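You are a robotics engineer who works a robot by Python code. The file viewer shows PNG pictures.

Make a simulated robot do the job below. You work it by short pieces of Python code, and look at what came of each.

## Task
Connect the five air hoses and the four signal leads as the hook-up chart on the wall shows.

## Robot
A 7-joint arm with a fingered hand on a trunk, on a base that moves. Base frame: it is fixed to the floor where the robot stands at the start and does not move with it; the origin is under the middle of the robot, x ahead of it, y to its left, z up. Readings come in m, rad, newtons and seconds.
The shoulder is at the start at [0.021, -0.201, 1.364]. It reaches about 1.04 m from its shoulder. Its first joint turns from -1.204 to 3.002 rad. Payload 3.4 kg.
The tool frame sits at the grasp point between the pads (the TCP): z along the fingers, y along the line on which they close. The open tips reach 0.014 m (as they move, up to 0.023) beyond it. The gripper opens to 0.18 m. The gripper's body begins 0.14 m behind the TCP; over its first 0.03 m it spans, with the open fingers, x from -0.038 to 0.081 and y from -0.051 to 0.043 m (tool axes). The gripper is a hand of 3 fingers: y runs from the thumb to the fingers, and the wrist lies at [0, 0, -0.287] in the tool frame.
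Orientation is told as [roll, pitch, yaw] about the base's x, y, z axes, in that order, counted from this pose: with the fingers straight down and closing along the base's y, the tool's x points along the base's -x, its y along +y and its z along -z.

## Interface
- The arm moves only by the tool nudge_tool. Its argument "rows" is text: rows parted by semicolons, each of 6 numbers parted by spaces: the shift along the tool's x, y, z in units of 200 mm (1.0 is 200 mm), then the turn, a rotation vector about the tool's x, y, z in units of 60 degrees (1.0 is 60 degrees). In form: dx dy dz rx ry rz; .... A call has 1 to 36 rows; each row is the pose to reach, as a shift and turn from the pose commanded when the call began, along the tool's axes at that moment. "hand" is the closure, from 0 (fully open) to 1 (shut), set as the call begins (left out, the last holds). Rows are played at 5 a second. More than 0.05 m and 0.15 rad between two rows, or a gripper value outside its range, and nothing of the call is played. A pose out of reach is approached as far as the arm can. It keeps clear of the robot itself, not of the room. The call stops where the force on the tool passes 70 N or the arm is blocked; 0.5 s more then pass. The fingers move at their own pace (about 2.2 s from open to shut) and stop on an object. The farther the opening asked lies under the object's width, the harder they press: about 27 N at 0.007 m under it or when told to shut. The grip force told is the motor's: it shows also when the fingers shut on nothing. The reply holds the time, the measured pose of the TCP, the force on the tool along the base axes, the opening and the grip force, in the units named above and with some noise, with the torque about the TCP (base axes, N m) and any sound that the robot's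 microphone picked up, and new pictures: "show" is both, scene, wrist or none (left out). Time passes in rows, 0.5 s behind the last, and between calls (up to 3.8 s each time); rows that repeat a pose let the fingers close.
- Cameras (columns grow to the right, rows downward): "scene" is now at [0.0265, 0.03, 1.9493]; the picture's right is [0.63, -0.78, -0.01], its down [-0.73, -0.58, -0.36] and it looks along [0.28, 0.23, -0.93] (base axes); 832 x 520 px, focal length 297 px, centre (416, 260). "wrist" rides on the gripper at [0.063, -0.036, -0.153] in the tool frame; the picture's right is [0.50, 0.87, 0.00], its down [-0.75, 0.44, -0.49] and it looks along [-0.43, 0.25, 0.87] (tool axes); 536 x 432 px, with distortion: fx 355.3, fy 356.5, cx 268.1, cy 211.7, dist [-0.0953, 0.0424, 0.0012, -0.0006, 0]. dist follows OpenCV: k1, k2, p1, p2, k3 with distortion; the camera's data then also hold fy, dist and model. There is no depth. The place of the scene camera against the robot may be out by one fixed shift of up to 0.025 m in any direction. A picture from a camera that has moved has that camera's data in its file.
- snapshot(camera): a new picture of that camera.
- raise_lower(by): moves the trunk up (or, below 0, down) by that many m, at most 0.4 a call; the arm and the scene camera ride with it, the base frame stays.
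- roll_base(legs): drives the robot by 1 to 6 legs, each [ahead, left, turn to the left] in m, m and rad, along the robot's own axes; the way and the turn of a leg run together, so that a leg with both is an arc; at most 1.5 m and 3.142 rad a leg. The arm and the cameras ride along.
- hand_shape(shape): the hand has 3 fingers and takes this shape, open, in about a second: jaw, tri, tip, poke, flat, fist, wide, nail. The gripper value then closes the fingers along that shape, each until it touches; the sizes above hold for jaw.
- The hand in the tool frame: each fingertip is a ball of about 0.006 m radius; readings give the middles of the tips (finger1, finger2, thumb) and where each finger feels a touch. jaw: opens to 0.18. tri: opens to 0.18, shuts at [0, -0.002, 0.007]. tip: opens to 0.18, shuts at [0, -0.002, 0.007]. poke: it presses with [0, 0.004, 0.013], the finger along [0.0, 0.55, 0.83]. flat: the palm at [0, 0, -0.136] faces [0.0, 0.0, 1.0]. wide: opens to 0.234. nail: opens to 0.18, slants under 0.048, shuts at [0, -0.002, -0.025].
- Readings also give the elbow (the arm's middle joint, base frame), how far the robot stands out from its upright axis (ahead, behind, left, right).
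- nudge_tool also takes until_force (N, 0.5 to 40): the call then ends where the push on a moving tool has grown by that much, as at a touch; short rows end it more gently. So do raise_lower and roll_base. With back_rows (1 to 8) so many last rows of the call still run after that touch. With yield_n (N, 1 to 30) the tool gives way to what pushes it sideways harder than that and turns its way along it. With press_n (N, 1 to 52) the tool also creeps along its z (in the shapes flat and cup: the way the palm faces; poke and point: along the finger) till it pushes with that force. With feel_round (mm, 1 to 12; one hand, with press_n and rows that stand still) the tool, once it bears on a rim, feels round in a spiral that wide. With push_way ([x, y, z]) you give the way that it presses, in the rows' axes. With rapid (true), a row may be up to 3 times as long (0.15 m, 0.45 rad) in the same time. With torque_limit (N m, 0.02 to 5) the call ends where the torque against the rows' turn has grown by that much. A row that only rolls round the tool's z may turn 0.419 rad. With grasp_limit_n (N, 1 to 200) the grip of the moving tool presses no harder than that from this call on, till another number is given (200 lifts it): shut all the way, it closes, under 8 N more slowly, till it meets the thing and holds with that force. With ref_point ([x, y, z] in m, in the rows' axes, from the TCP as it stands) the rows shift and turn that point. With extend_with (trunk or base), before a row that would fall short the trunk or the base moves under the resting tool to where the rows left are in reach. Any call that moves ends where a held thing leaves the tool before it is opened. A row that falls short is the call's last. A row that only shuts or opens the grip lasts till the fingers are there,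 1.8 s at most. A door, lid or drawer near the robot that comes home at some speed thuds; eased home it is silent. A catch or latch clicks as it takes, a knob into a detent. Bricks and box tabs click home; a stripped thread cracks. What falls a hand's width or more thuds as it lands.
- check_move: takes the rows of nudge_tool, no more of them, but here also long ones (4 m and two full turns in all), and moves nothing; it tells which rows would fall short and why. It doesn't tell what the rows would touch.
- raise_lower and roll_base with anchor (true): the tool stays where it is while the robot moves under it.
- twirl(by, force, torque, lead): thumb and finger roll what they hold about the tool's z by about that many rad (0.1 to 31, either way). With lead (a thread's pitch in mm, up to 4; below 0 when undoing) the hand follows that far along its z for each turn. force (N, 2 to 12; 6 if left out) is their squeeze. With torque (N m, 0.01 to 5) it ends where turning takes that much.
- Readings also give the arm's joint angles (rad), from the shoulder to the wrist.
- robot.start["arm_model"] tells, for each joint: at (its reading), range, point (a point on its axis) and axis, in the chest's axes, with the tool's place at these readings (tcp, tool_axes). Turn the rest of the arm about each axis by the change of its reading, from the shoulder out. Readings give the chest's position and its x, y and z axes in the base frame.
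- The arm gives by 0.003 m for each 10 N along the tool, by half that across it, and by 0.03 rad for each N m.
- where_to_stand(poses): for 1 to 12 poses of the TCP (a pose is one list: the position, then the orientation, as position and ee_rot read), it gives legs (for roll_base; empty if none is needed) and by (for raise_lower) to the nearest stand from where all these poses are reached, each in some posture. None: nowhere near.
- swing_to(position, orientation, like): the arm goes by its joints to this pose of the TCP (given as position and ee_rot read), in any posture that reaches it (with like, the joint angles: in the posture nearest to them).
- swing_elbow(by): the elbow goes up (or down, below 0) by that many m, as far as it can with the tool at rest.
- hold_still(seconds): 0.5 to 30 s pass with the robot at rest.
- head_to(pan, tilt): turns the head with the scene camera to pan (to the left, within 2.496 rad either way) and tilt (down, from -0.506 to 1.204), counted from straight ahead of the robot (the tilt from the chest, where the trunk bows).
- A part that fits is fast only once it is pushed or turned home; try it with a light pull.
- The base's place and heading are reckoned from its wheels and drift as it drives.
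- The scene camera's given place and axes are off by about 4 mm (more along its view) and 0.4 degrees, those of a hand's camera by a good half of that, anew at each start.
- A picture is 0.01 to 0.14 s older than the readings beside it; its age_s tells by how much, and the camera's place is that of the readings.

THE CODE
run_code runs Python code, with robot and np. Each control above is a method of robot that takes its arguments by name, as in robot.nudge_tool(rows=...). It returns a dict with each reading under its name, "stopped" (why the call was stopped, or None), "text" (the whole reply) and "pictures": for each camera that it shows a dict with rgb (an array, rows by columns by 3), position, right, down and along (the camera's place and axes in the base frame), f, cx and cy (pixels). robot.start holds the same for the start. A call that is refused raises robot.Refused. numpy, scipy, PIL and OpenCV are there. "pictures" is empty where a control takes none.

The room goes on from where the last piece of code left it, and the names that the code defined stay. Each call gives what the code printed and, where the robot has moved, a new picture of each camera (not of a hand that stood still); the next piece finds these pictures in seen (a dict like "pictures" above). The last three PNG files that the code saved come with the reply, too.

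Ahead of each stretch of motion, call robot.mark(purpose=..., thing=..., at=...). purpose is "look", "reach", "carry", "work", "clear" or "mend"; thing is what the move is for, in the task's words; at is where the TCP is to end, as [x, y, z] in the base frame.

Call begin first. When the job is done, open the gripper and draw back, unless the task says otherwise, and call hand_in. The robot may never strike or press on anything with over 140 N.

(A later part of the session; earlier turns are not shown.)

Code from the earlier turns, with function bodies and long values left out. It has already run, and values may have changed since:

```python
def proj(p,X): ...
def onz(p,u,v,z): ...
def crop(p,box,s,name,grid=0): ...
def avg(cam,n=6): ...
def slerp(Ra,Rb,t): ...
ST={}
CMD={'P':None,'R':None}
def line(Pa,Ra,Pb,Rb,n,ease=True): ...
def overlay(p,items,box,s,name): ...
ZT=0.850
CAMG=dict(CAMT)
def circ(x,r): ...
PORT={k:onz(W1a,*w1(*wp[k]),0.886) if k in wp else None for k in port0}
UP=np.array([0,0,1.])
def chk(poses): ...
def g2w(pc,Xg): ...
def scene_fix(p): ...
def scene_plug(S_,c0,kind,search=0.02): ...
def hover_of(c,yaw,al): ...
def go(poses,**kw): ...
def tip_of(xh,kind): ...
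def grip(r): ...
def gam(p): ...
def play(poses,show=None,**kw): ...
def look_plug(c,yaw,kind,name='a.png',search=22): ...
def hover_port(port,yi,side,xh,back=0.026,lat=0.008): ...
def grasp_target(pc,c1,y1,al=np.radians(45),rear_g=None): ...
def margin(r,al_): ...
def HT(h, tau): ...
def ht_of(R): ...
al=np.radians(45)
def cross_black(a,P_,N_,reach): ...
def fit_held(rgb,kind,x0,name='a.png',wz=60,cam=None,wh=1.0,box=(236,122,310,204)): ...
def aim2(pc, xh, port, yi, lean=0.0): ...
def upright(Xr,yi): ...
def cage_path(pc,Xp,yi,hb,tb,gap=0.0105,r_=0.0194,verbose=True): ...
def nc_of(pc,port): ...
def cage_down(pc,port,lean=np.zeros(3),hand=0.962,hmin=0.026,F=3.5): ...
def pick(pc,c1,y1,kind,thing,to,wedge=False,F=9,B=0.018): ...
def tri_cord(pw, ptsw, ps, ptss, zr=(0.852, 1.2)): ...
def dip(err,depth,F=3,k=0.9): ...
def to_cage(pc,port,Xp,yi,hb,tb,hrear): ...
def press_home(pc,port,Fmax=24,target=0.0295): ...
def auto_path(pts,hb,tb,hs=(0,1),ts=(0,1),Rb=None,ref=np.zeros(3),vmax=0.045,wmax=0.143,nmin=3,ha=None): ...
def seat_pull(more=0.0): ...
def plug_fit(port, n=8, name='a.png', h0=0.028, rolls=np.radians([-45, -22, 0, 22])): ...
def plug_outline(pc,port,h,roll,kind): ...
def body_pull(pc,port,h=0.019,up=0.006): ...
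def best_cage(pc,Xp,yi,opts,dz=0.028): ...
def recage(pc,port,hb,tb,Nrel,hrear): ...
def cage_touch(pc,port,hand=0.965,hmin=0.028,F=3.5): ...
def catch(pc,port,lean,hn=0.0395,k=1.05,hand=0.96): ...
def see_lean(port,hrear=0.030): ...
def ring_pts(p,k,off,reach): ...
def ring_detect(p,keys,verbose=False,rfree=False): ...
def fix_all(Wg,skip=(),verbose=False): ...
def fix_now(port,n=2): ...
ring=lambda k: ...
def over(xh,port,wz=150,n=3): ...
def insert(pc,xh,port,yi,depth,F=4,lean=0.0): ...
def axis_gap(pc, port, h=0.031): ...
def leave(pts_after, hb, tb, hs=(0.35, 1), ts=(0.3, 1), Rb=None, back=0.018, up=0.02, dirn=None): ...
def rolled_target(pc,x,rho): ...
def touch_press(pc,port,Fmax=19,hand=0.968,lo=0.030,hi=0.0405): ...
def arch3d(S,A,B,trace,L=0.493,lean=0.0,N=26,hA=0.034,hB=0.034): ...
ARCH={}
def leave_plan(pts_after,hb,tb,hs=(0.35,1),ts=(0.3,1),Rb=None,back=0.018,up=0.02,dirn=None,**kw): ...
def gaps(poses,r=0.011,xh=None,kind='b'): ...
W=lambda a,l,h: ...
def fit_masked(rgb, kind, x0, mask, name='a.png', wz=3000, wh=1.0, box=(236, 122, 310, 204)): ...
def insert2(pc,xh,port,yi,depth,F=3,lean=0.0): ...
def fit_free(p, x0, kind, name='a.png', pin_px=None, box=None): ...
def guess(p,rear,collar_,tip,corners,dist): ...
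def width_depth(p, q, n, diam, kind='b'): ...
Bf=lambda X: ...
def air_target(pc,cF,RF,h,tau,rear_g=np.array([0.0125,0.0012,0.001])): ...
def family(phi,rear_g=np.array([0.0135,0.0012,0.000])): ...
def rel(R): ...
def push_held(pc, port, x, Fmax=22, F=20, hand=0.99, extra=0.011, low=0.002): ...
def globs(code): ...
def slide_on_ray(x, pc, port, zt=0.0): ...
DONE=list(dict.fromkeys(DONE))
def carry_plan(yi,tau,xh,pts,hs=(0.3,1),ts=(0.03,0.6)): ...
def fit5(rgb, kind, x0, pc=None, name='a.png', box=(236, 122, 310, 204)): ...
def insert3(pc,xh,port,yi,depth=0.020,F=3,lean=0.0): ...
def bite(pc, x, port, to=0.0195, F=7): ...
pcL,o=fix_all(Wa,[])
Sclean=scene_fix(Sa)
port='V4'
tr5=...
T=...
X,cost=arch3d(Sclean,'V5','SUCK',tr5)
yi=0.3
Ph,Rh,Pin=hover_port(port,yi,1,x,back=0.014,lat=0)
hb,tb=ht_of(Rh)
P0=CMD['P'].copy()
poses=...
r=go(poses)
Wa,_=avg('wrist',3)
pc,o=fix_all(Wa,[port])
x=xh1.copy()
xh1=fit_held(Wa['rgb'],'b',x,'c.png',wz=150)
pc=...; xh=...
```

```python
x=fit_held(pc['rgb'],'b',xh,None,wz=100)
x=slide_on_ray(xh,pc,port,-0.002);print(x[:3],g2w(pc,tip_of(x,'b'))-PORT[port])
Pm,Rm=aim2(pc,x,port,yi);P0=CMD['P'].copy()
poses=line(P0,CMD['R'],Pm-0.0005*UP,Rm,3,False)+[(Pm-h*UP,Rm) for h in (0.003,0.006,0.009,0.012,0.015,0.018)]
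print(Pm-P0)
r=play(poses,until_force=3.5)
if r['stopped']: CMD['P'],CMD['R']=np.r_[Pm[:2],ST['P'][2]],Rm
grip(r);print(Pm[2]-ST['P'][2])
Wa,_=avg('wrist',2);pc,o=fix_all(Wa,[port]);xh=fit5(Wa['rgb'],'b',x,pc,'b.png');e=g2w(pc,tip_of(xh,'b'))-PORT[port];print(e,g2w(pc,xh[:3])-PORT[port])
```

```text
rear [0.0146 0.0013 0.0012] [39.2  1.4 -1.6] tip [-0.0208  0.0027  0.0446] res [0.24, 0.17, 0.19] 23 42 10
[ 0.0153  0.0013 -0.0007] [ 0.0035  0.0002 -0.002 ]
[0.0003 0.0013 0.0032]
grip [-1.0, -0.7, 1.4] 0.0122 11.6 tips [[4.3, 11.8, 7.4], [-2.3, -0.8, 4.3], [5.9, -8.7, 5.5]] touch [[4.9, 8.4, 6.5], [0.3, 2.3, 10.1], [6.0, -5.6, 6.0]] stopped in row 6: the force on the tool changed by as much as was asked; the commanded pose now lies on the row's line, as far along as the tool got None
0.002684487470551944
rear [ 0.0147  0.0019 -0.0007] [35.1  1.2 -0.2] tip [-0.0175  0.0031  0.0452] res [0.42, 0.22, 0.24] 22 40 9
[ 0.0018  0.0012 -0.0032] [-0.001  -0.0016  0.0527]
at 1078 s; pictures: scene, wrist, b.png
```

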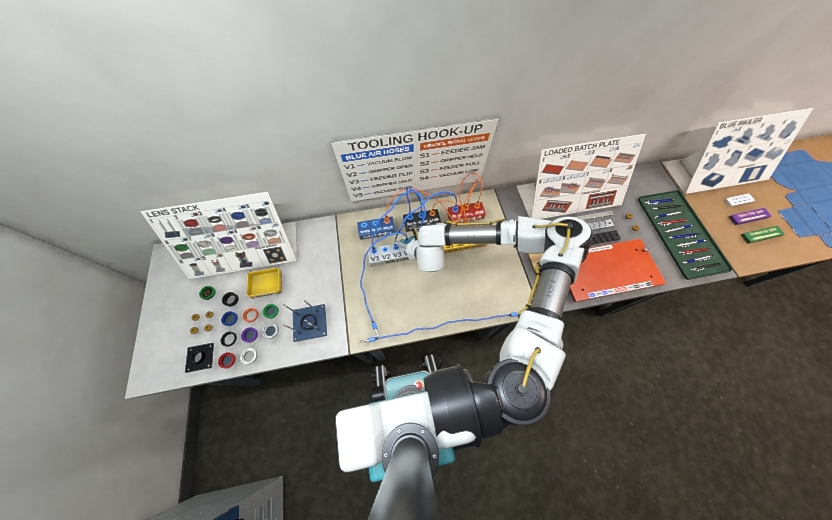

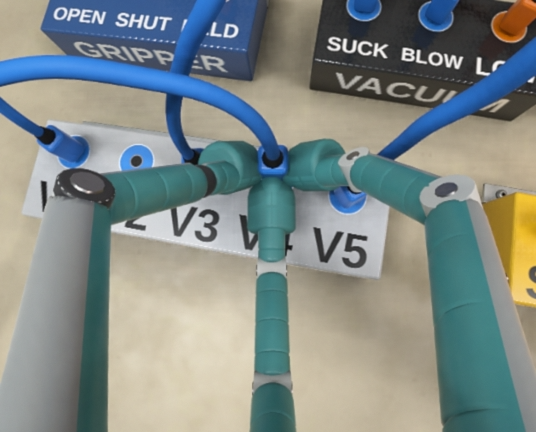

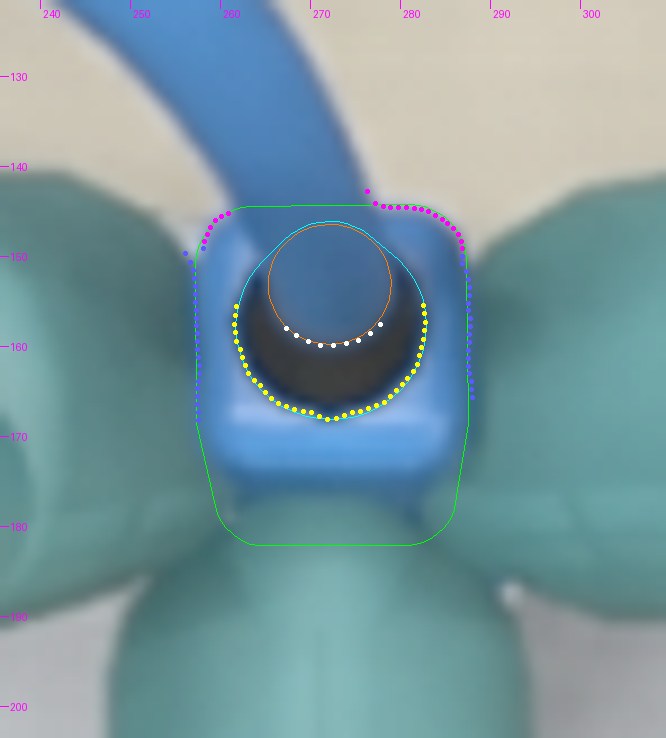

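```python
Wa,_=avg('wrist',8);pc,o=fix_all(Wa,[port]);print(list(o))
ex=[]
for k in ('V1','V2','V3','V4','V5','SUCK','BLOW','SHUT','OPEN'):
    ex+=[('hull',proj(pc,PORT[k]+np.c_[circ(0,0.0113)[:,1:],np.zeros(48)]),(255,0,255)),('hull',proj(pc,PORT[k]+np.c_[circ(0,0.0034)[:,1:],np.zeros(48)]),(255,255,255))]
overlay(gam(pc),ex+[('pts',proj(CAMG,tip_of(xh,'b')),(255,0,0))],(100,120,400,240),4,'a.png')
overlay(gam(pc),ex+[('pts',proj(CAMG,tip_of(xh,'b')),(255,0,0))],(240,135,305,210),11,'b.png')
print({k:Bf(PORT[k]*1.0) for k in ('V1','V2','V3','V4','V5')});print(ST['r']['force'],ST['r']['torque'])
```

```text
['V2', 'V1', 'LOW']
{'V1': array([-130.,  266.,    0.]), 'V2': array([-130.,  222.,    0.]), 'V3': array([-130.,  178.,    0.]), 'V4': array([-130.,  134.,    0.]), 'V5': array([-130.,   90.,    0.])}
[-1.0, -0.7, 1.4] [-0.04, 0.02, 0.05]
at 1078 s; pictures: a.png, b.png
```

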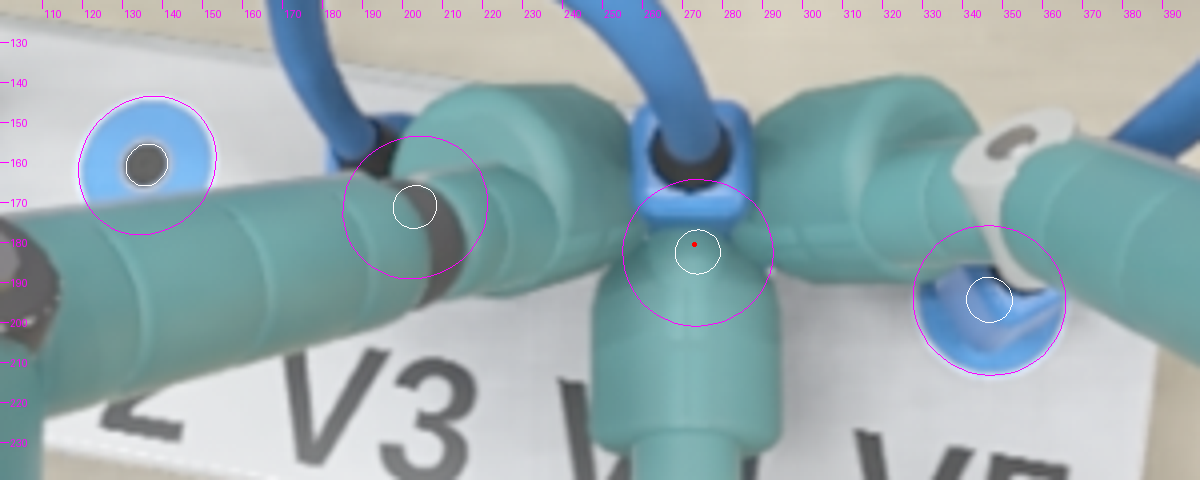

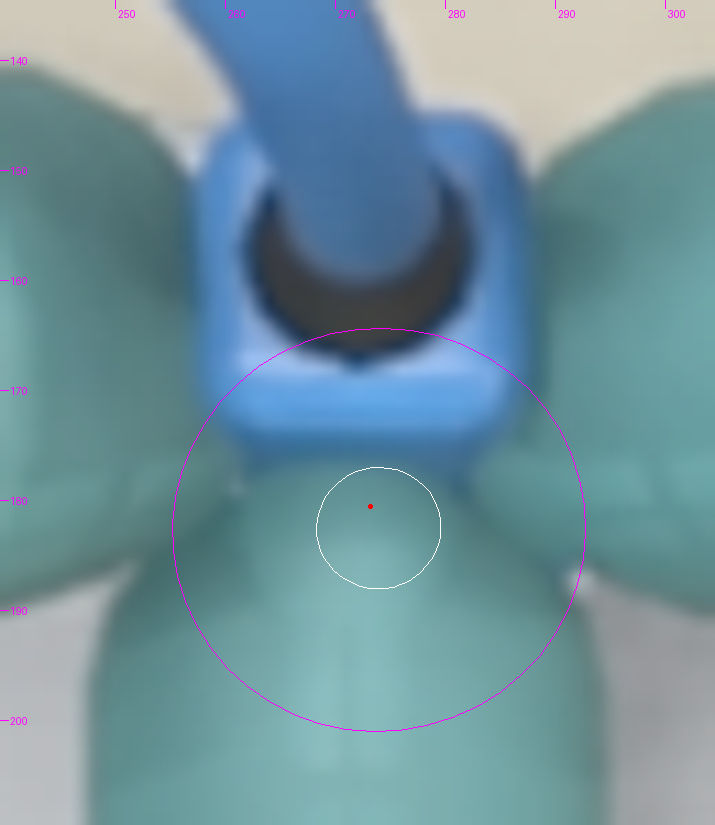

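```python
x=xh.copy();x=slide_on_ray(x,pc,port,-0.004);print(x[:3])
Pm,Rm=aim2(pc,x,port,yi);u=np.array([np.cos(yi),np.sin(yi),0]);P0=CMD['P'].copy()
robot.mark(purpose='mend',thing='bring the pin over V4',at=Pm.tolist())
P1=Pm+0.000*UP-0.001*u;print(P1-P0)
r=play([(P0+0.003*UP,CMD['R']),(0.5*(P0+P1)+0.0025*UP,slerp(CMD['R'],Rm,0.5)),(P1,Rm)]);grip(r)
Wa,_=avg('wrist',3);pc,o=fix_all(Wa,[port]);xh=fit5(Wa['rgb'],'b',x,pc,'b.png');e=g2w(pc,tip_of(xh,'b'))-PORT[port];print(list(o),e,g2w(pc,xh[:3])-PORT[port],margin(r,xh[3]))
x=fit_held(Wa['rgb'],'b',xh,'a.png',wz=100);print(g2w(pc,tip_of(x,'b'))-PORT[port])
```

```text
[0.0144 0.0019 0.0001]
[-0.0006  0.0007  0.0048]
grip [-0.6, 0.1, -0.8] 0.0109 7.7 tips [[3.0, 12.7, 7.6], [-2.3, -0.8, 4.3], [5.9, -8.7, 5.5]] touch [[4.3, 8.0, 6.5], [0.1, 2.1, 9.1], [5.4, -5.3, 6.4]] None None
rear [0.0138 0.0022 0.0001] [32.6 -0.2  4.2] tip [-0.0164  0.002   0.0473] res [0.21, 0.12, 0.08] 20 39 10
['V2', 'V1', 'LOW'] [ 0.0012  0.0014 -0.0004] [-0.0007 -0.0007  0.0555] 2.6
rear [ 0.0141  0.0022 -0.0007] [32.9 -0.   3.9] tip [-0.0163  0.0022  0.0463] res [0.31, 0.16, 0.12] 19 40 9
[0.0008 0.0011 0.0004]
at 1079 s; pictures: scene, wrist, b.png, a.png
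```

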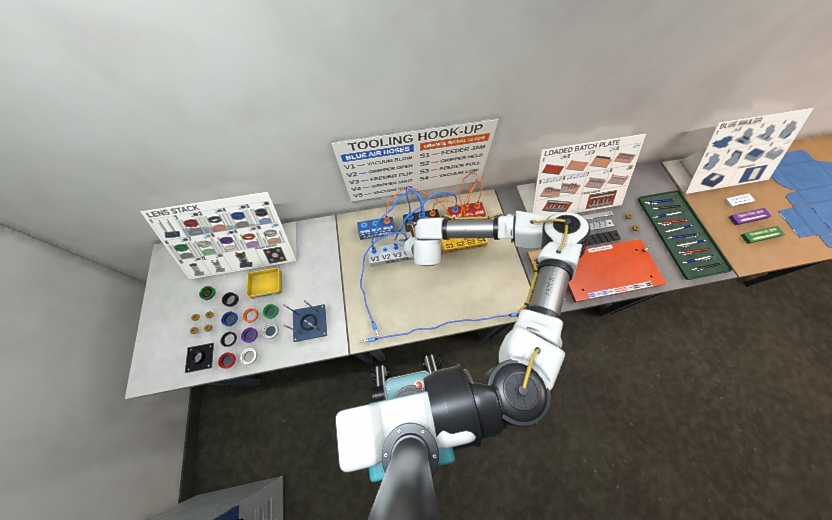

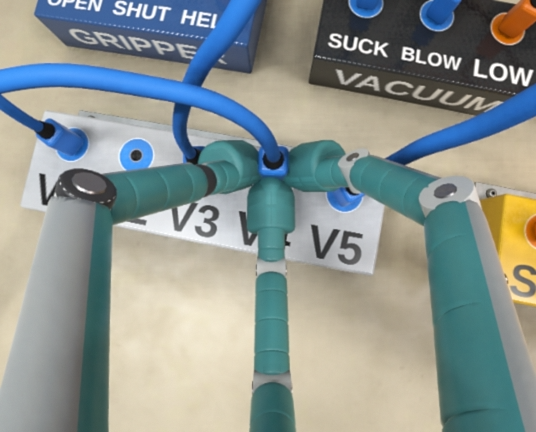

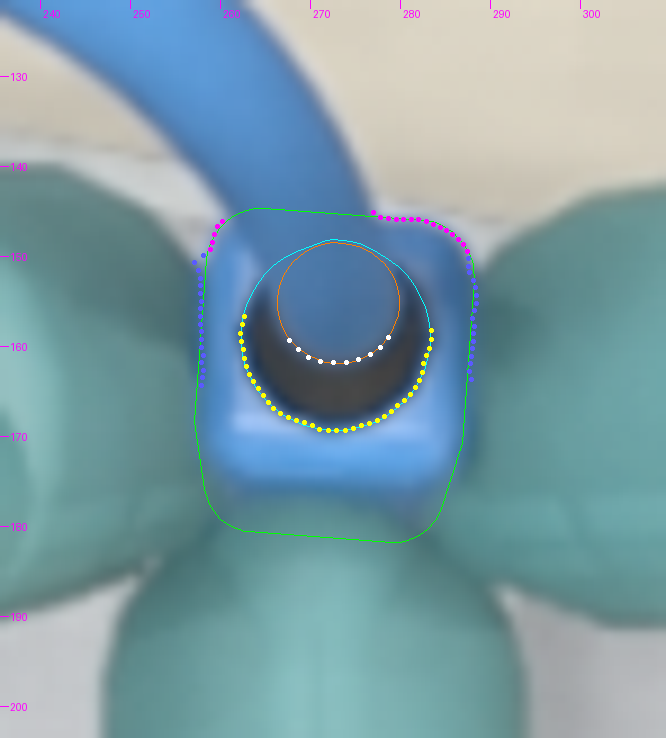

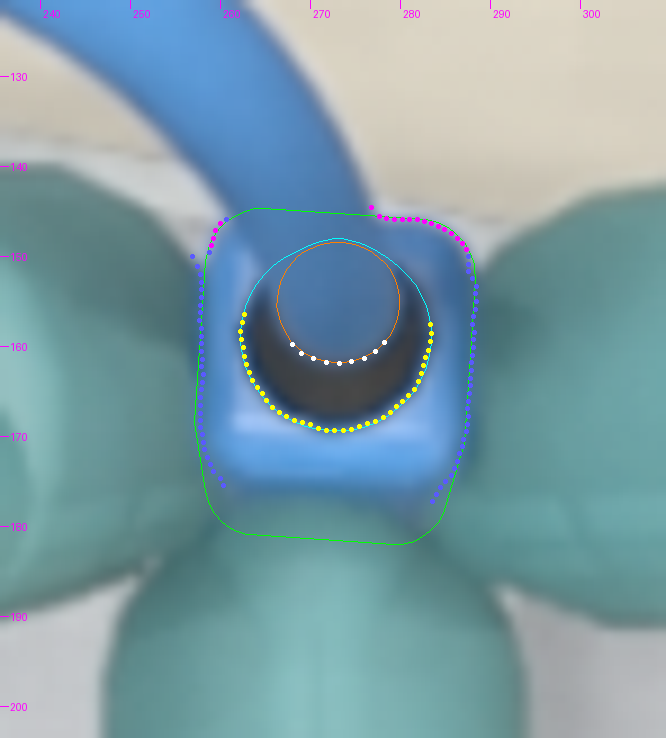

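```python
P1=CMD['P']+[-0.0005,-0.0006,0];R_=CMD['R'];z0=ST['P'][2]
robot.mark(purpose='work',thing='pin into V4',at=(P1-0.015*UP).tolist())
r=play([(P1-h*UP,R_) for h in (0.001,0.003,0.005,0.007,0.0095,0.012,0.015,0.018)],until_force=2.5)
if r['stopped']: CMD['P'],CMD['R']=np.r_[P1[:2],ST['P'][2]],R_
grip(r);print(z0-ST['P'][2],r['torque'])
Wa,_=avg('wrist',3);pc,o=fix_all(Wa,[port]);xh=fit5(Wa['rgb'],'b',xh,pc,'b.png');e=g2w(pc,tip_of(xh,'b'))-PORT[port];print(list(o),e,g2w(pc,xh[:3])-PORT[port],margin(r,xh[3]))
```

```text
grip [0.2, -0.4, 0.5] 0.0118 7.7 tips [[3.0, 12.7, 7.6], [-2.3, -0.8, 4.3], [5.4, -10.1, 6.1]] touch [[4.1, 7.7, 7.3], [-0.0, 2.3, 9.4], [6.3, -6.1, 5.9]] stopped in row 8: the force on the tool changed by as much as was asked; the commanded pose now lies on the row's line, as far along as the tool got None
0.010399999999999965 [-0.01, -0.05, 0.01]
rear [0.0141 0.002  0.0001] [32.3 -0.3  7.7] tip [-0.0159  0.0017  0.0475] res [0.24, 0.12, 0.16] 21 39 10
['V2', 'V1', 'V5'] [ 0.0011  0.0021 -0.0127] [-0.0011 -0.0002  0.0432] 2.9
at 1082 s; pictures: scene, wrist, b.png
```

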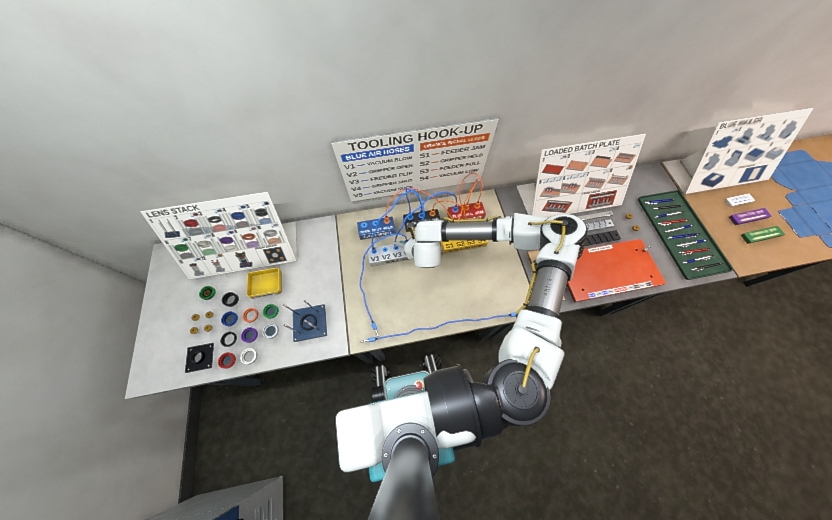

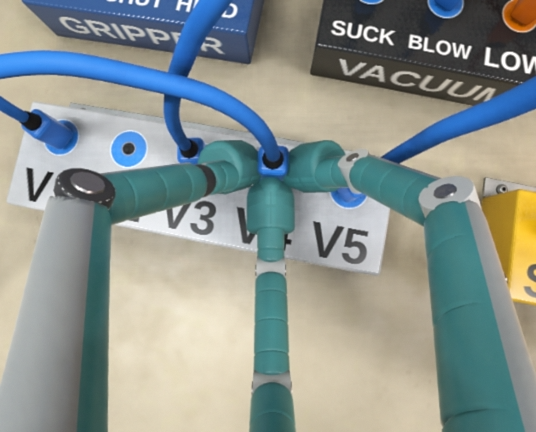

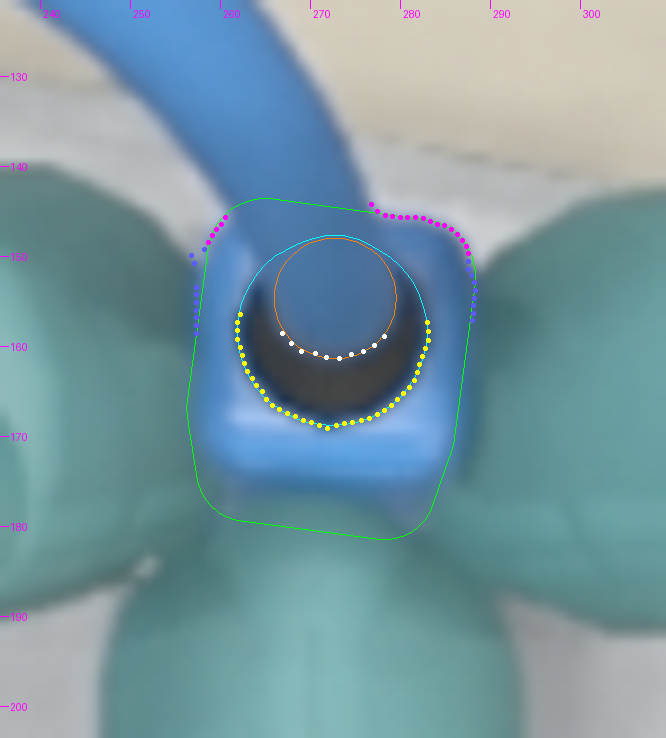

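```python
Xp=PORT[port]+[0,0,0.044]
hb,tb=best_cage(pc,Xp,yi,[(0.5,5)])
pc,lean=to_cage(pc,port,Xp,yi,hb,tb,0.043)
```

```text
cage 0.5 5
6 every row is in reach [-0.0001, 0.0006, 0.0018, 0.0035, 0.0059, 0.0081] (0.0093, 'th thimble / V3 collar')
grip [-0.7, -0.5, -0.2] 0.0239 0.0 tips [[9.2, 17.3, 8.3], [-19.2, -0.6, 6.5], [10.2, -17.2, 8.1]] touch [] None None
['V1', 'V3', 'V4'] lean [-0.0013  0.0026  0.    ] NC [-0.0011 -0.0003  0.0553]
at 1086 s; pictures: scene, wrist, a.png
```

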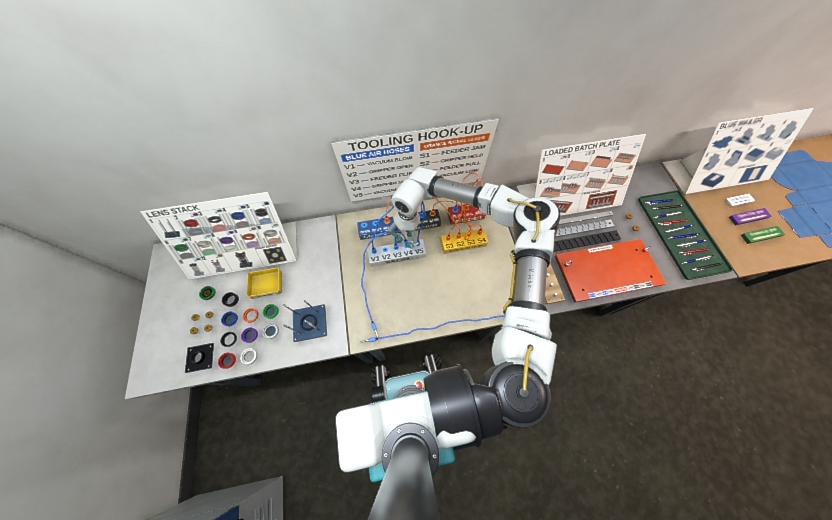

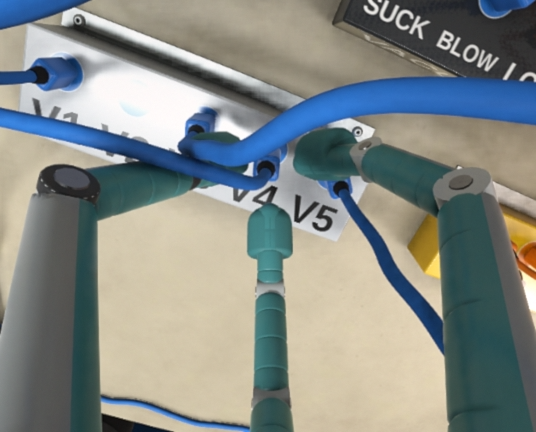

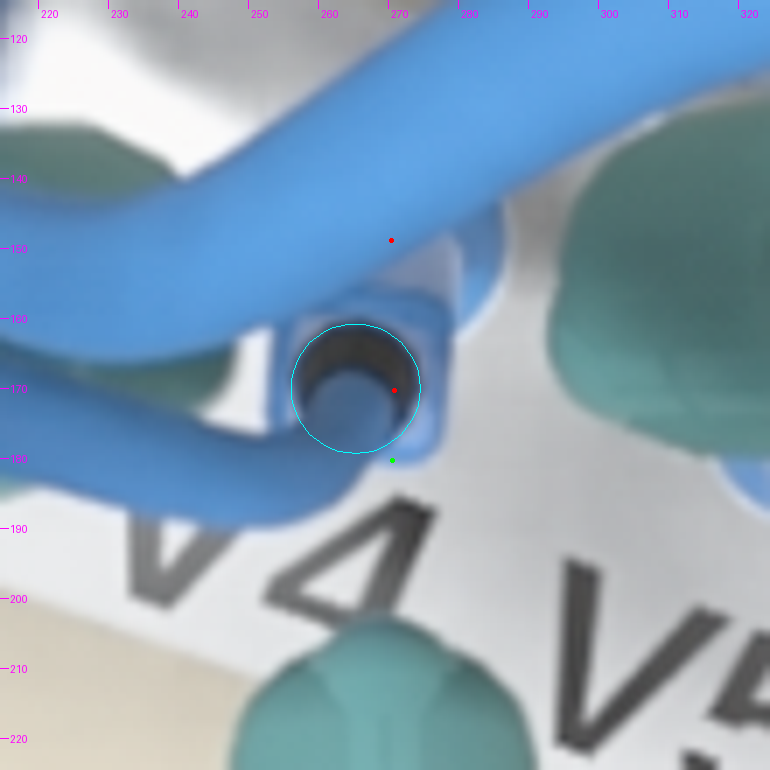

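```python
pc=cage_down(pc,port,lean*0.7)
e=nc_of(pc,port)
if 0.044<e[2]<0.056 and np.hypot(*e[:2])<0.004:
    r=press_home(pc,port)
Sa,_=avg('scene',4);crop(Sa,(350,160,470,270),8,'c.png',10)
```

```text
grip [0.7, -0.1, 0.4] 0.0067 0.0 tips [[5.6, 9.0, 7.8], [-10.1, 0.3, 6.7], [5.9, -9.1, 6.9]] touch [] None None
grip [0.0, 0.4, -0.2] 0.0058 0.1 tips [[5.6, 9.0, 7.8], [-10.1, 0.3, 6.7], [5.9, -9.1, 6.9]] touch [] stopped in row 5: the force on the tool changed by as much as was asked; the commanded pose now lies on the row's line, as far along as the tool got None
['V1', 'V4', 'S1'] NC [-0.0008  0.0009  0.0497]
0.009 NC [-0.7  1.1 44.4] [-0.7, -1.2, 4.6] None None
0.018 NC [-0.8 -0.  39. ] [-1.3, -1.3, 12.7] None None
0.024 NC [-0.7 -0.  31.8] [-0.2, -1.7, 10.1] None None
0.027 NC [-0.5 -0.  29. ] [-0.9, -0.8, 9.9] snap None
grip [-0.9, -0.8, 9.9] 0.0055 0.0 tips [[4.2, 8.3, 7.3], [-10.4, -0.4, 8.2], [4.2, -7.9, 7.0]] touch [[5.0, 6.7, 13.4], [-8.2, 0.1, 10.8], [3.6, -5.9, 12.6]] None snap
['V1', 'V5', 'S1'] NC [0.0009 0.0002 0.0294]
at 1095 s; pictures: scene, wrist, a.png, b.png, c.png
```

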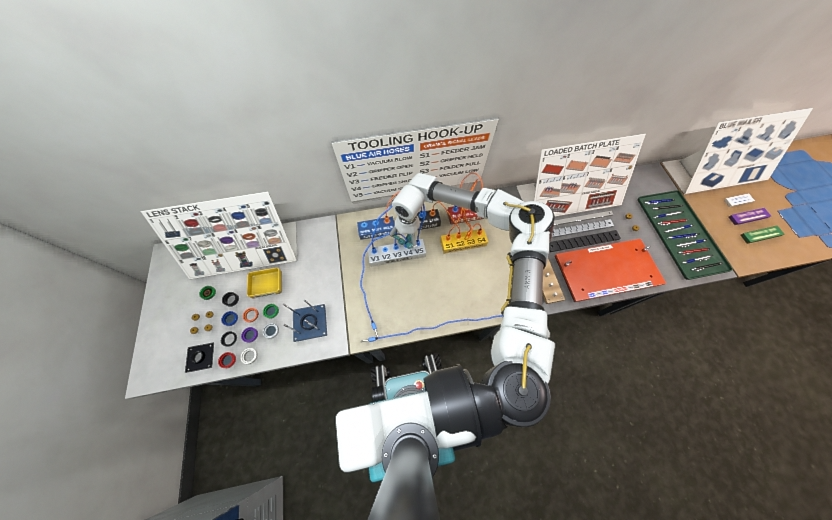

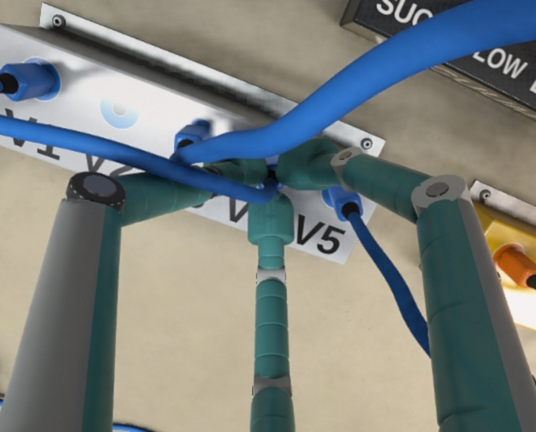

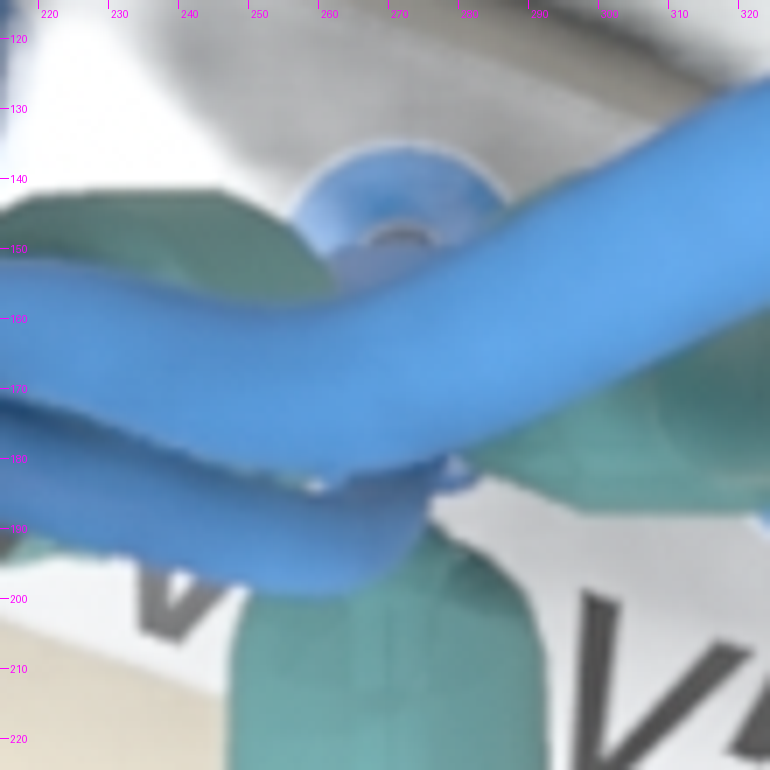

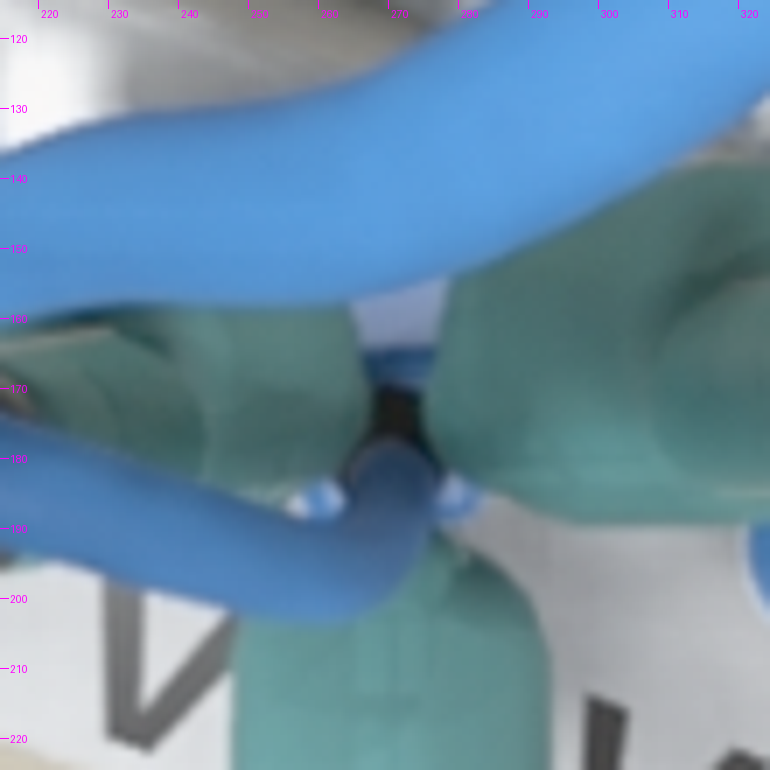

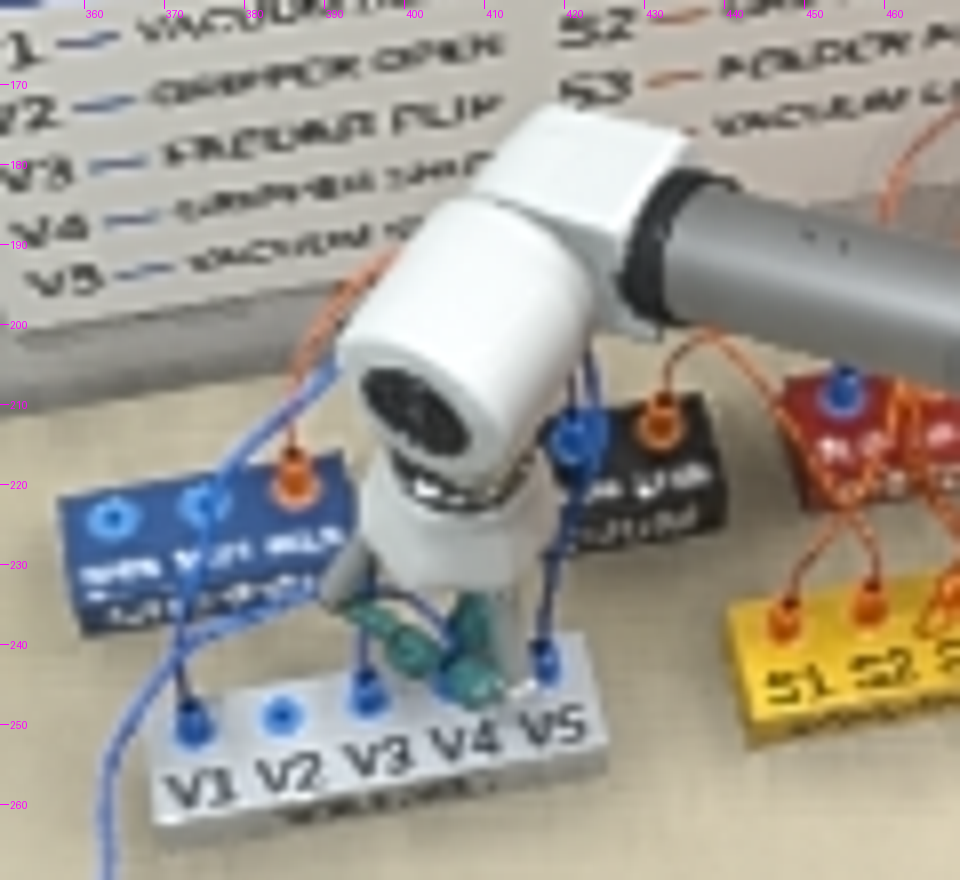

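```python
DONE.append('V4')
Sf=scene_fix(Sa);print(Sf.get('n'));crop(Sa,(350,305,400,352),14,'a.png',5)
c0=onz(Sf,374,326,ZT+0.007);c,ya,sz=scene_plug(Sf,c0,'b',0.008);print(c0,c,ya,sz)
print(scene_plug(Sf,onz(Sf,372,340,ZT+0.007),'b',0.008),onz(Sf,372,353,ZT))
```

```text
3
[0.3924 0.4252 0.857 ] [0.3945 0.4272 0.857 ] -1.2458313789030637 [0.0103 0.0205]
(array([0.3465, 0.4338, 0.857 ]), np.float64(0.11006436035475813), array([0.0106, 0.0206])) [0.2979 0.4348 0.85  ]
at 1095 s; pictures: a.png
```

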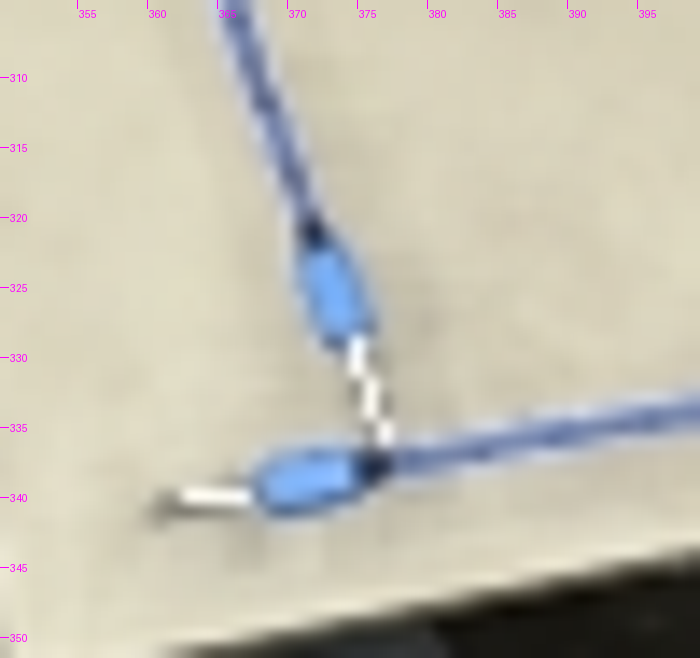

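```python
yaw=-2.82
Pe,Re,Pk=hover_of(c,yaw,al);hb,tb=ht_of(Re);print(Bf(Pe),hb)
poses=leave_plan([W(-205,136,85),W(-290,165,115),W(-365,255,85),Pe],hb,tb,hs=(0.3,0.9),ts=(0.4,1),Rb=Re,dirn=3.2,back=0.02,up=0.018)
print(len(poses),chk(poses));gaps(poses[1::2],r=0.0194)
robot.mark(purpose='clear',thing='plug in V4',at=poses[5][0].tolist())
play(poses[:1])
robot.mark(purpose='reach',thing='other plug of the V4 hose',at=Pk.tolist())
r=go(poses,hand=0.86,grasp_limit_n=9);grip(r)
pc,c1,y1=look_plug(c,yaw,'b',search=22)
```

```text
[-397.  314.   13.] 0.3215926535897934
15 every row is in reach
(-138,134,47) h0.50 t5 | V3 th thimble 1 | V1 camera 3 | S2 th thimble 127 | V5 f1 prox 12 | 4 f1 nose / V4 collar
(-177,135,73) h0.50 t5 | V3 f1 prox 37 | V1 camera 47 | S2 f1 thimble 166 | V5 f1 mid 4 | 35 f1 thimble / V4 collar
(-239,141,99) h0.49 t5 | V3 f1 mid 89 | V1 camera 110 | S2 f1 mid 205 | V5 f1 mid 66 | 96 f1 thimble / V4 collar
(-303,175,116) h0.45 t0 | V3 f1 mid 144 | V1 camera 152 | S2 f1 mid 265 | V5 f1 mid 135 | 148 f1 thimble / block
(-351,233,99) h0.39 t-13 | V3 f1 mid 172 | V1 camera 145 | S2 camera 298 | V5 f1 mid 191 | 174 f1 thimble / block
(-379,279,60) h0.34 t-29 | V3 camera 179 | V1 camera 125 | S2 camera 275 | V5 f1 mid 225 | 155 camera / V1 collar
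(-393,306,24) h0.32 t-41 | V3 camera 177 | V1 wrist 112 | S2 wrist 260 | V5 wrist 231 | 107 camera / block
grip [-0.6, -0.8, 0.2] 0.024 0.0 tips [[9.3, 15.2, 8.1], [-19.1, -0.2, 6.7], [9.1, -16.8, 8.1]] touch [] None None
plug [0.3903 0.4267 0.8551] -2.74 res 0.21 53 ports []
at 1100 s; pictures: scene, wrist, a.png
```

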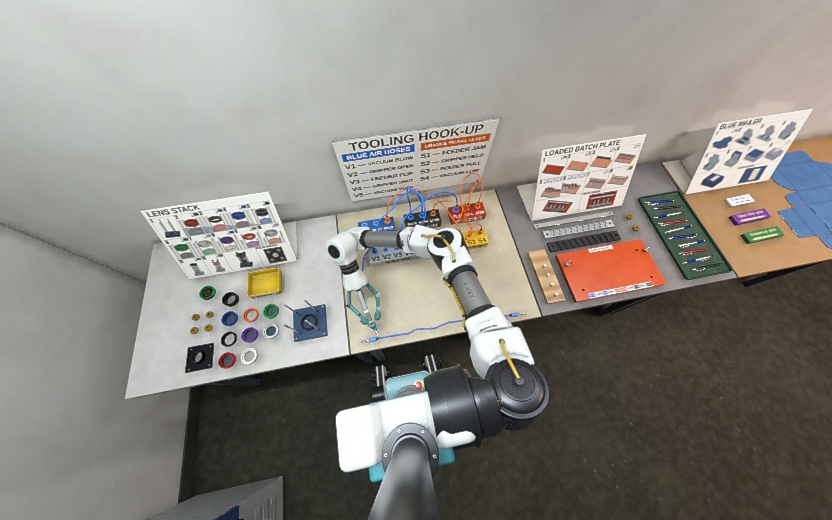

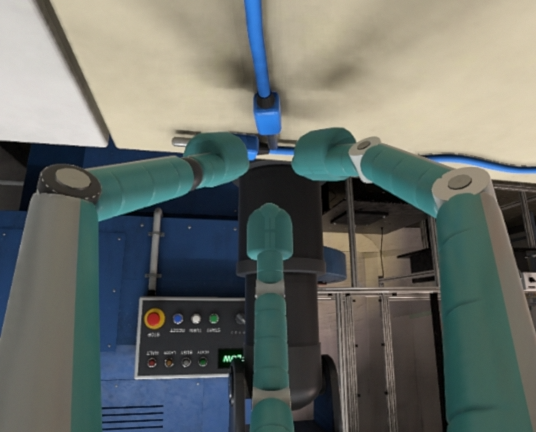

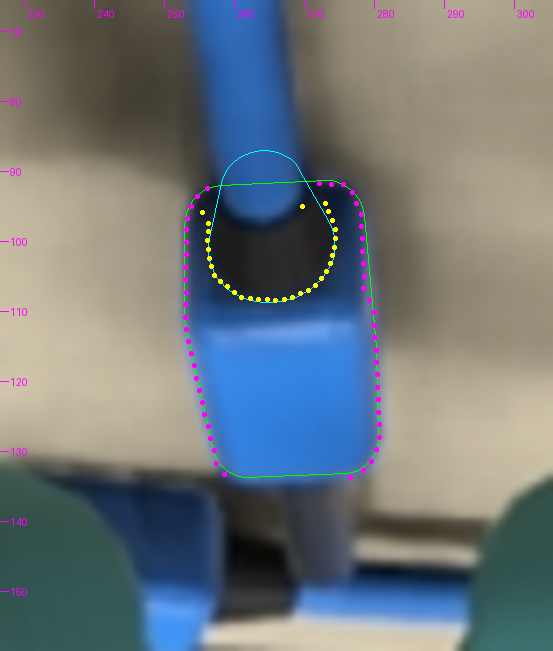

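```python
robot.mark(purpose='reach',thing='other plug of the V4 hose',at=grasp_target(pc,c1,y1)[0].tolist())
xh,d=pick(pc,c1,y1,'b','V4 hose','SHUT',F=12)
if xh is not None:
    port='SHUT';xn=np.r_[0.015,0.0012,0.0,np.radians([44,0,0]),0.0048]
    for yi,tau in [(-0.5,44),(-0.7,44),(-0.9,44),(-1.05,44)]:
        poses,Ph,Rh,Pin=carry_plan(yi,tau,xn,[W(-350,310,100),W(-270,310,190),W(-150,310,215),W(-55,290,160)])
        tail=[(Ph,Rh),(Pin+0.012*UP,Rh),(PORT[port]+0.06*UP,HT(yi,np.radians(15))),(PORT[port]+0.03*UP,HT(yi,np.radians(8)))]
        print(yi,tau,len(poses),chk(poses+tail)[:130]);gaps(tail,xh=None)
```

```text
stop stopped in row 6:  of 6 off [-0.0034 -0.0003 -0.0007] [None, None, [0.0045, -0.0197, 0.0141]]
before shut: rear [0.0142 0.001  0.0035] [46.1 -0.1 -0.8] 0.13 107 30
shift [-0.0013 -0.0003 -0.    ]
grip [-1.0, -0.7, 6.9] 0.0159 12.2 tips [[4.7, 10.5, 6.6], [-9.2, -0.6, 5.2], [5.7, -10.7, 6.7]] touch [[3.7, 6.8, 7.8], [-8.3, 0.8, 13.1], [6.3, -7.8, 6.3]] None None
margin 5.6
grip [-0.9, -0.3, 0.6] 0.0151 8.5 tips [[6.6, 10.2, 7.0], [-4.2, 0.7, 4.9], [6.4, -11.4, 6.2]] touch [[4.5, 6.6, 6.9], [-2.0, -1.0, 9.7], [7.2, -8.0, 6.2]] None None
held [ 0.0135  0.0005 -0.0029] [41.7  0.4 -1.8] [-0.0237  0.0009  0.0389] [np.float64(0.239737955106623), 10, 26]
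margin 3.7
rear [ 0.0135  0.0005 -0.0036] [37.5  0.1 -2.6] tip [-0.0206  0.0005  0.0409] res [0.26, 0.28, 0.56] 10 36 8
-0.5 44 26 every row is in reach
(-24,261,61) h-0.50 t44 | V3 f1 mid 76 | V1 f1 prox 13 | S2 f1 thimble 52 | V5 f1 thimble 138 | 39 f2 thimble / block
(-7,250,27) h-0.50 t44 | V3 f1 mid 71 | V1 palm 19 | S2 f1 thimble 29 | V5 f1 thimble 125 | 5 f2 thimble / block
(0,242,60) h-0.50 t15 | V3 f1 mid 89 | V1 palm 40 | S2 f1 thimble 23 | V5 f1 mid 86 | 27 f1 thimble / HELD collar
(0,242,30) h-0.50 t8 | V3 f1 prox 94 | V1 palm 39 | S2 f1 thimble 14 | V5 f1 mid 81 | 12 f1 thimble / HELD
-0.7 44 26 every row is in reach
(-20,266,61) h-0.70 t44 | V3 f1 mid 89 | V1 f1 prox 23 | S2 f1 thimble 56 | V5 f1 thimble 143 | 39 f2 thimble / block
(-6,251,27) h-0.70 t44 | V3 f1 mid 78 | V1 f1 prox 32 | S2 f1 thimble 31 | V5 f1 thimble 129 | 5 f2 thimble / block
(0,242,60) h-0.70 t14 | V3 f1 mid 84 | V1 palm 48 | S2 f1 thimble 25 | V5 f1 mid 95 | 27 f1 thimble / HELD collar
(0,242,30) h-0.70 t8 | V3 f1 mid 87 | V1 palm 43 | S2 f1 thimble 16 | V5 camera 83 | 13 f1 thimble / HELD
-0.9 44 27 every row is in reach
(-14,269,61) h-0.90 t44 | V3 f1 mid 103 | V1 f1 mid 33 | S2 f1 thimble 59 | V5 f1 thimble 147 | 39 f2 thimble / block
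(-4,252,27) h-0.90 t44 | V3 f1 mid 87 | V1 f1 prox 42 | S2 f1 thimble 34 | V5 f1 thimble 131 | 5 f2 thimble / block
(0,242,60) h-0.90 t15 | V3 f1 mid 81 | V1 f1 prox 48 | S2 f1 thimble 27 | V5 camera 97 | 28 f1 thimble / HELD collar
(0,242,30) h-0.90 t8 | V3 f1 mid 81 | V1 palm 47 | S2 f1 thimble 19 | V5 camera 75 | 14 f1 thimble / HELD
-1.05 44 27 would fall short: row 28, 29, 30 (row 28: joint 2, 5 at its end (1 is at the shoulder); short by 0.068 m and 0.0 rad; another post
(-10,271,61) h-1.05 t44 | V3 f1 mid 113 | V1 f1 mid 42 | S2 f1 thimble 61 | V5 f1 thimble 150 | 39 f2 thimble / block
(-2,253,27) h-1.05 t44 | V3 f1 mid 96 | V1 f1 prox 48 | S2 f1 thimble 36 | V5 f1 thimble 133 | 5 f2 thimble / block
(0,242,60) h-1.05 t14 | V3 f1 mid 81 | V1 f1 prox 47 | S2 f1 thimble 29 | V5 camera 94 | 30 f1 thimble / HELD collar
(0,242,30) h-1.05 t8 | V3 f1 mid 78 | V1 palm 51 | S2 f1 thimble 22 | V5 camera 71 | 15 f2 nose / block
at 1106 s; pictures: scene, wrist, b.png, a.png
```

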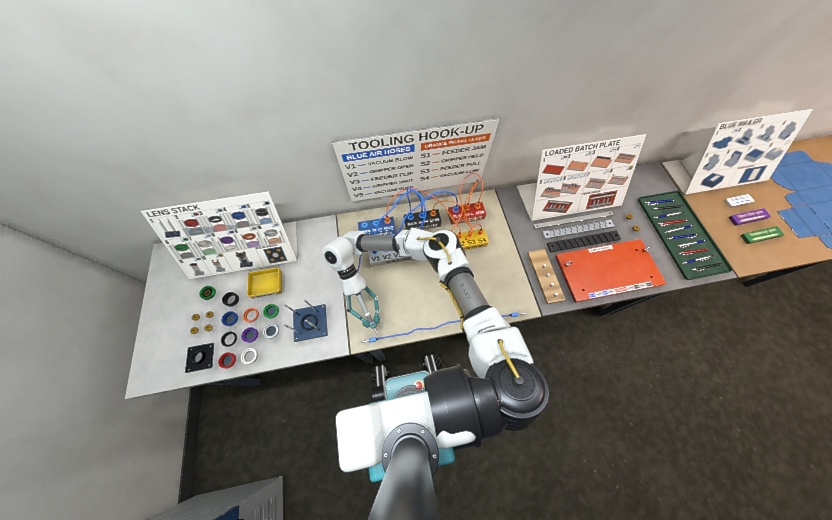

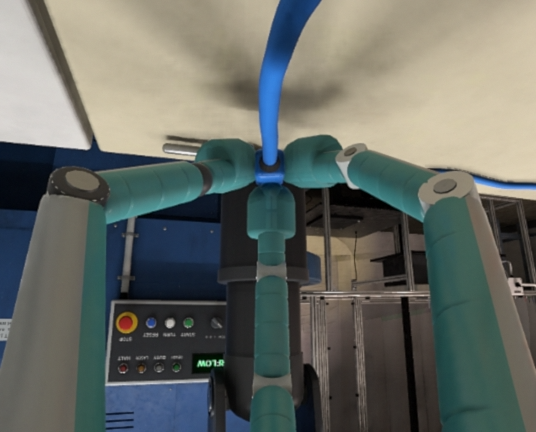

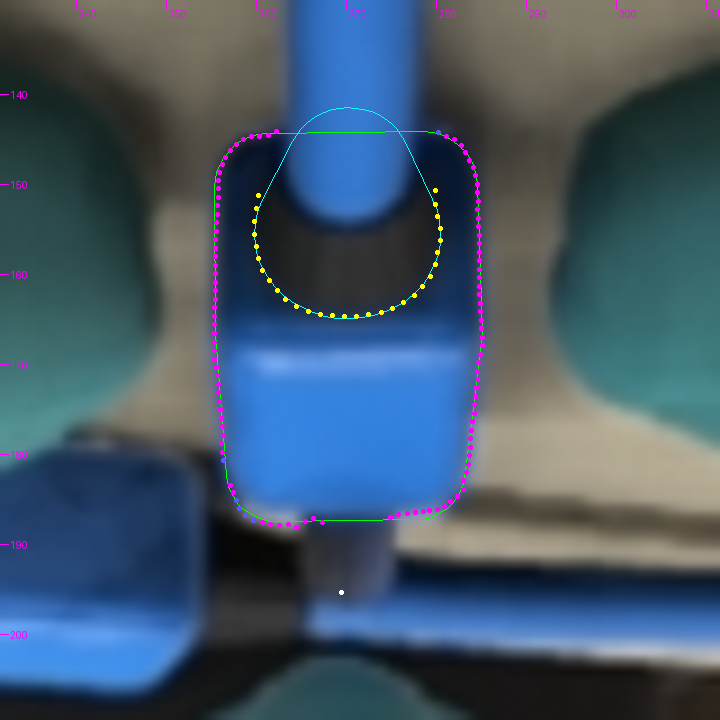

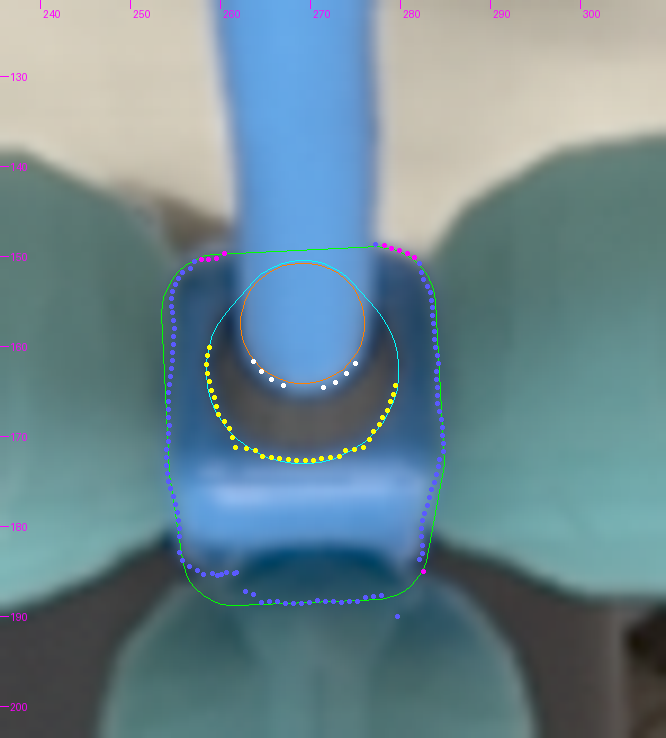

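```python
yi=-0.75;xh=np.r_[0.0125,0.0006,-0.001,np.radians([36,0,-2]),0.0048]
poses,Ph,Rh,Pin=carry_plan(yi,39,xh,[W(-350,305,105),W(-270,290,210),W(-150,275,265),W(-60,272,235),W(-25,268,150),W(-20,266,85)],hs=(0.25,0.85),ts=(0.03,0.5))
print(len(poses),chk(poses));gaps(poses[12::3],xh=xh)
robot.mark(purpose='carry',thing='V4 hose to SHUT',at=Pin.tolist())
r=go(poses);grip(r)
Wa,_=avg('wrist',3);pc,o=fix_all(Wa,[port]);xh1=fit5(Wa['rgb'],'b',xh,pc);print(list(o),g2w(pc,tip_of(xh1,'b'))-PORT[port],margin(r,xh1[3]))
x=fit_held(Wa['rgb'],'b',xh1,'b.png',wz=150)
```

```text
30 every row is in reach
(-261,288,217) h0.11 t31 | V3 plug 187 | V1 plug 145 | S2 plug 294 | V5 f1 thimble 232 | 208 f1 nose / V1 collar
(-187,278,258) h-0.13 t38 | V3 plug 154 | V1 plug 90 | S2 plug 244 | V5 f1 thimble 201 | 211 f2 thimble / V1 collar
(-103,273,259) h-0.38 t39 | V3 plug 135 | V1 plug 53 | S2 plug 188 | V5 f1 thimble 163 | 181 th thimble / wall
(-44,271,215) h-0.60 t38 | V3 plug 132 | V1 f1 thimble 62 | S2 plug 126 | V5 f1 thimble 142 | 119 th mid / wall
(-25,268,152) h-0.74 t39 | V3 f1 thimble 117 | V1 f1 mid 45 | S2 plug 77 | V5 f1 thimble 140 | 92 th mid / wall
(-20,266,104) h-0.75 t39 | V3 f1 mid 104 | V1 f1 mid 25 | S2 plug 60 | V5 f1 thimble 141 | 82 f1 nose / HELD collar
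grip [0.5, 0.2, -0.6] 0.0156 8.6 tips [[5.2, 9.9, 5.7], [-7.3, 0.7, 6.0], [6.4, -11.4, 6.2]] touch [[5.6, 6.6, 6.4], [-3.2, 0.9, 8.4], [5.6, -7.1, 6.7]] None None
rear [ 0.0114  0.0011 -0.001 ] [34.1 -1.9 -0.3] tip [-0.0199 -0.0008  0.0454] res [None, 0.14, 0.29] 0 40 10
['OPEN', 'V1', 'V2', 'V4', 'HELD', 'SUCK'] [-0.0141  0.0135  0.035 ] 6.2
rear [ 0.0121  0.0011 -0.0025] [34.1 -2.5 -0.2] tip [-0.0193 -0.0013  0.0438] res [None, 0.16, 0.33] 0 40 9
at 1112 s; pictures: scene, wrist, a.png, b.png
```

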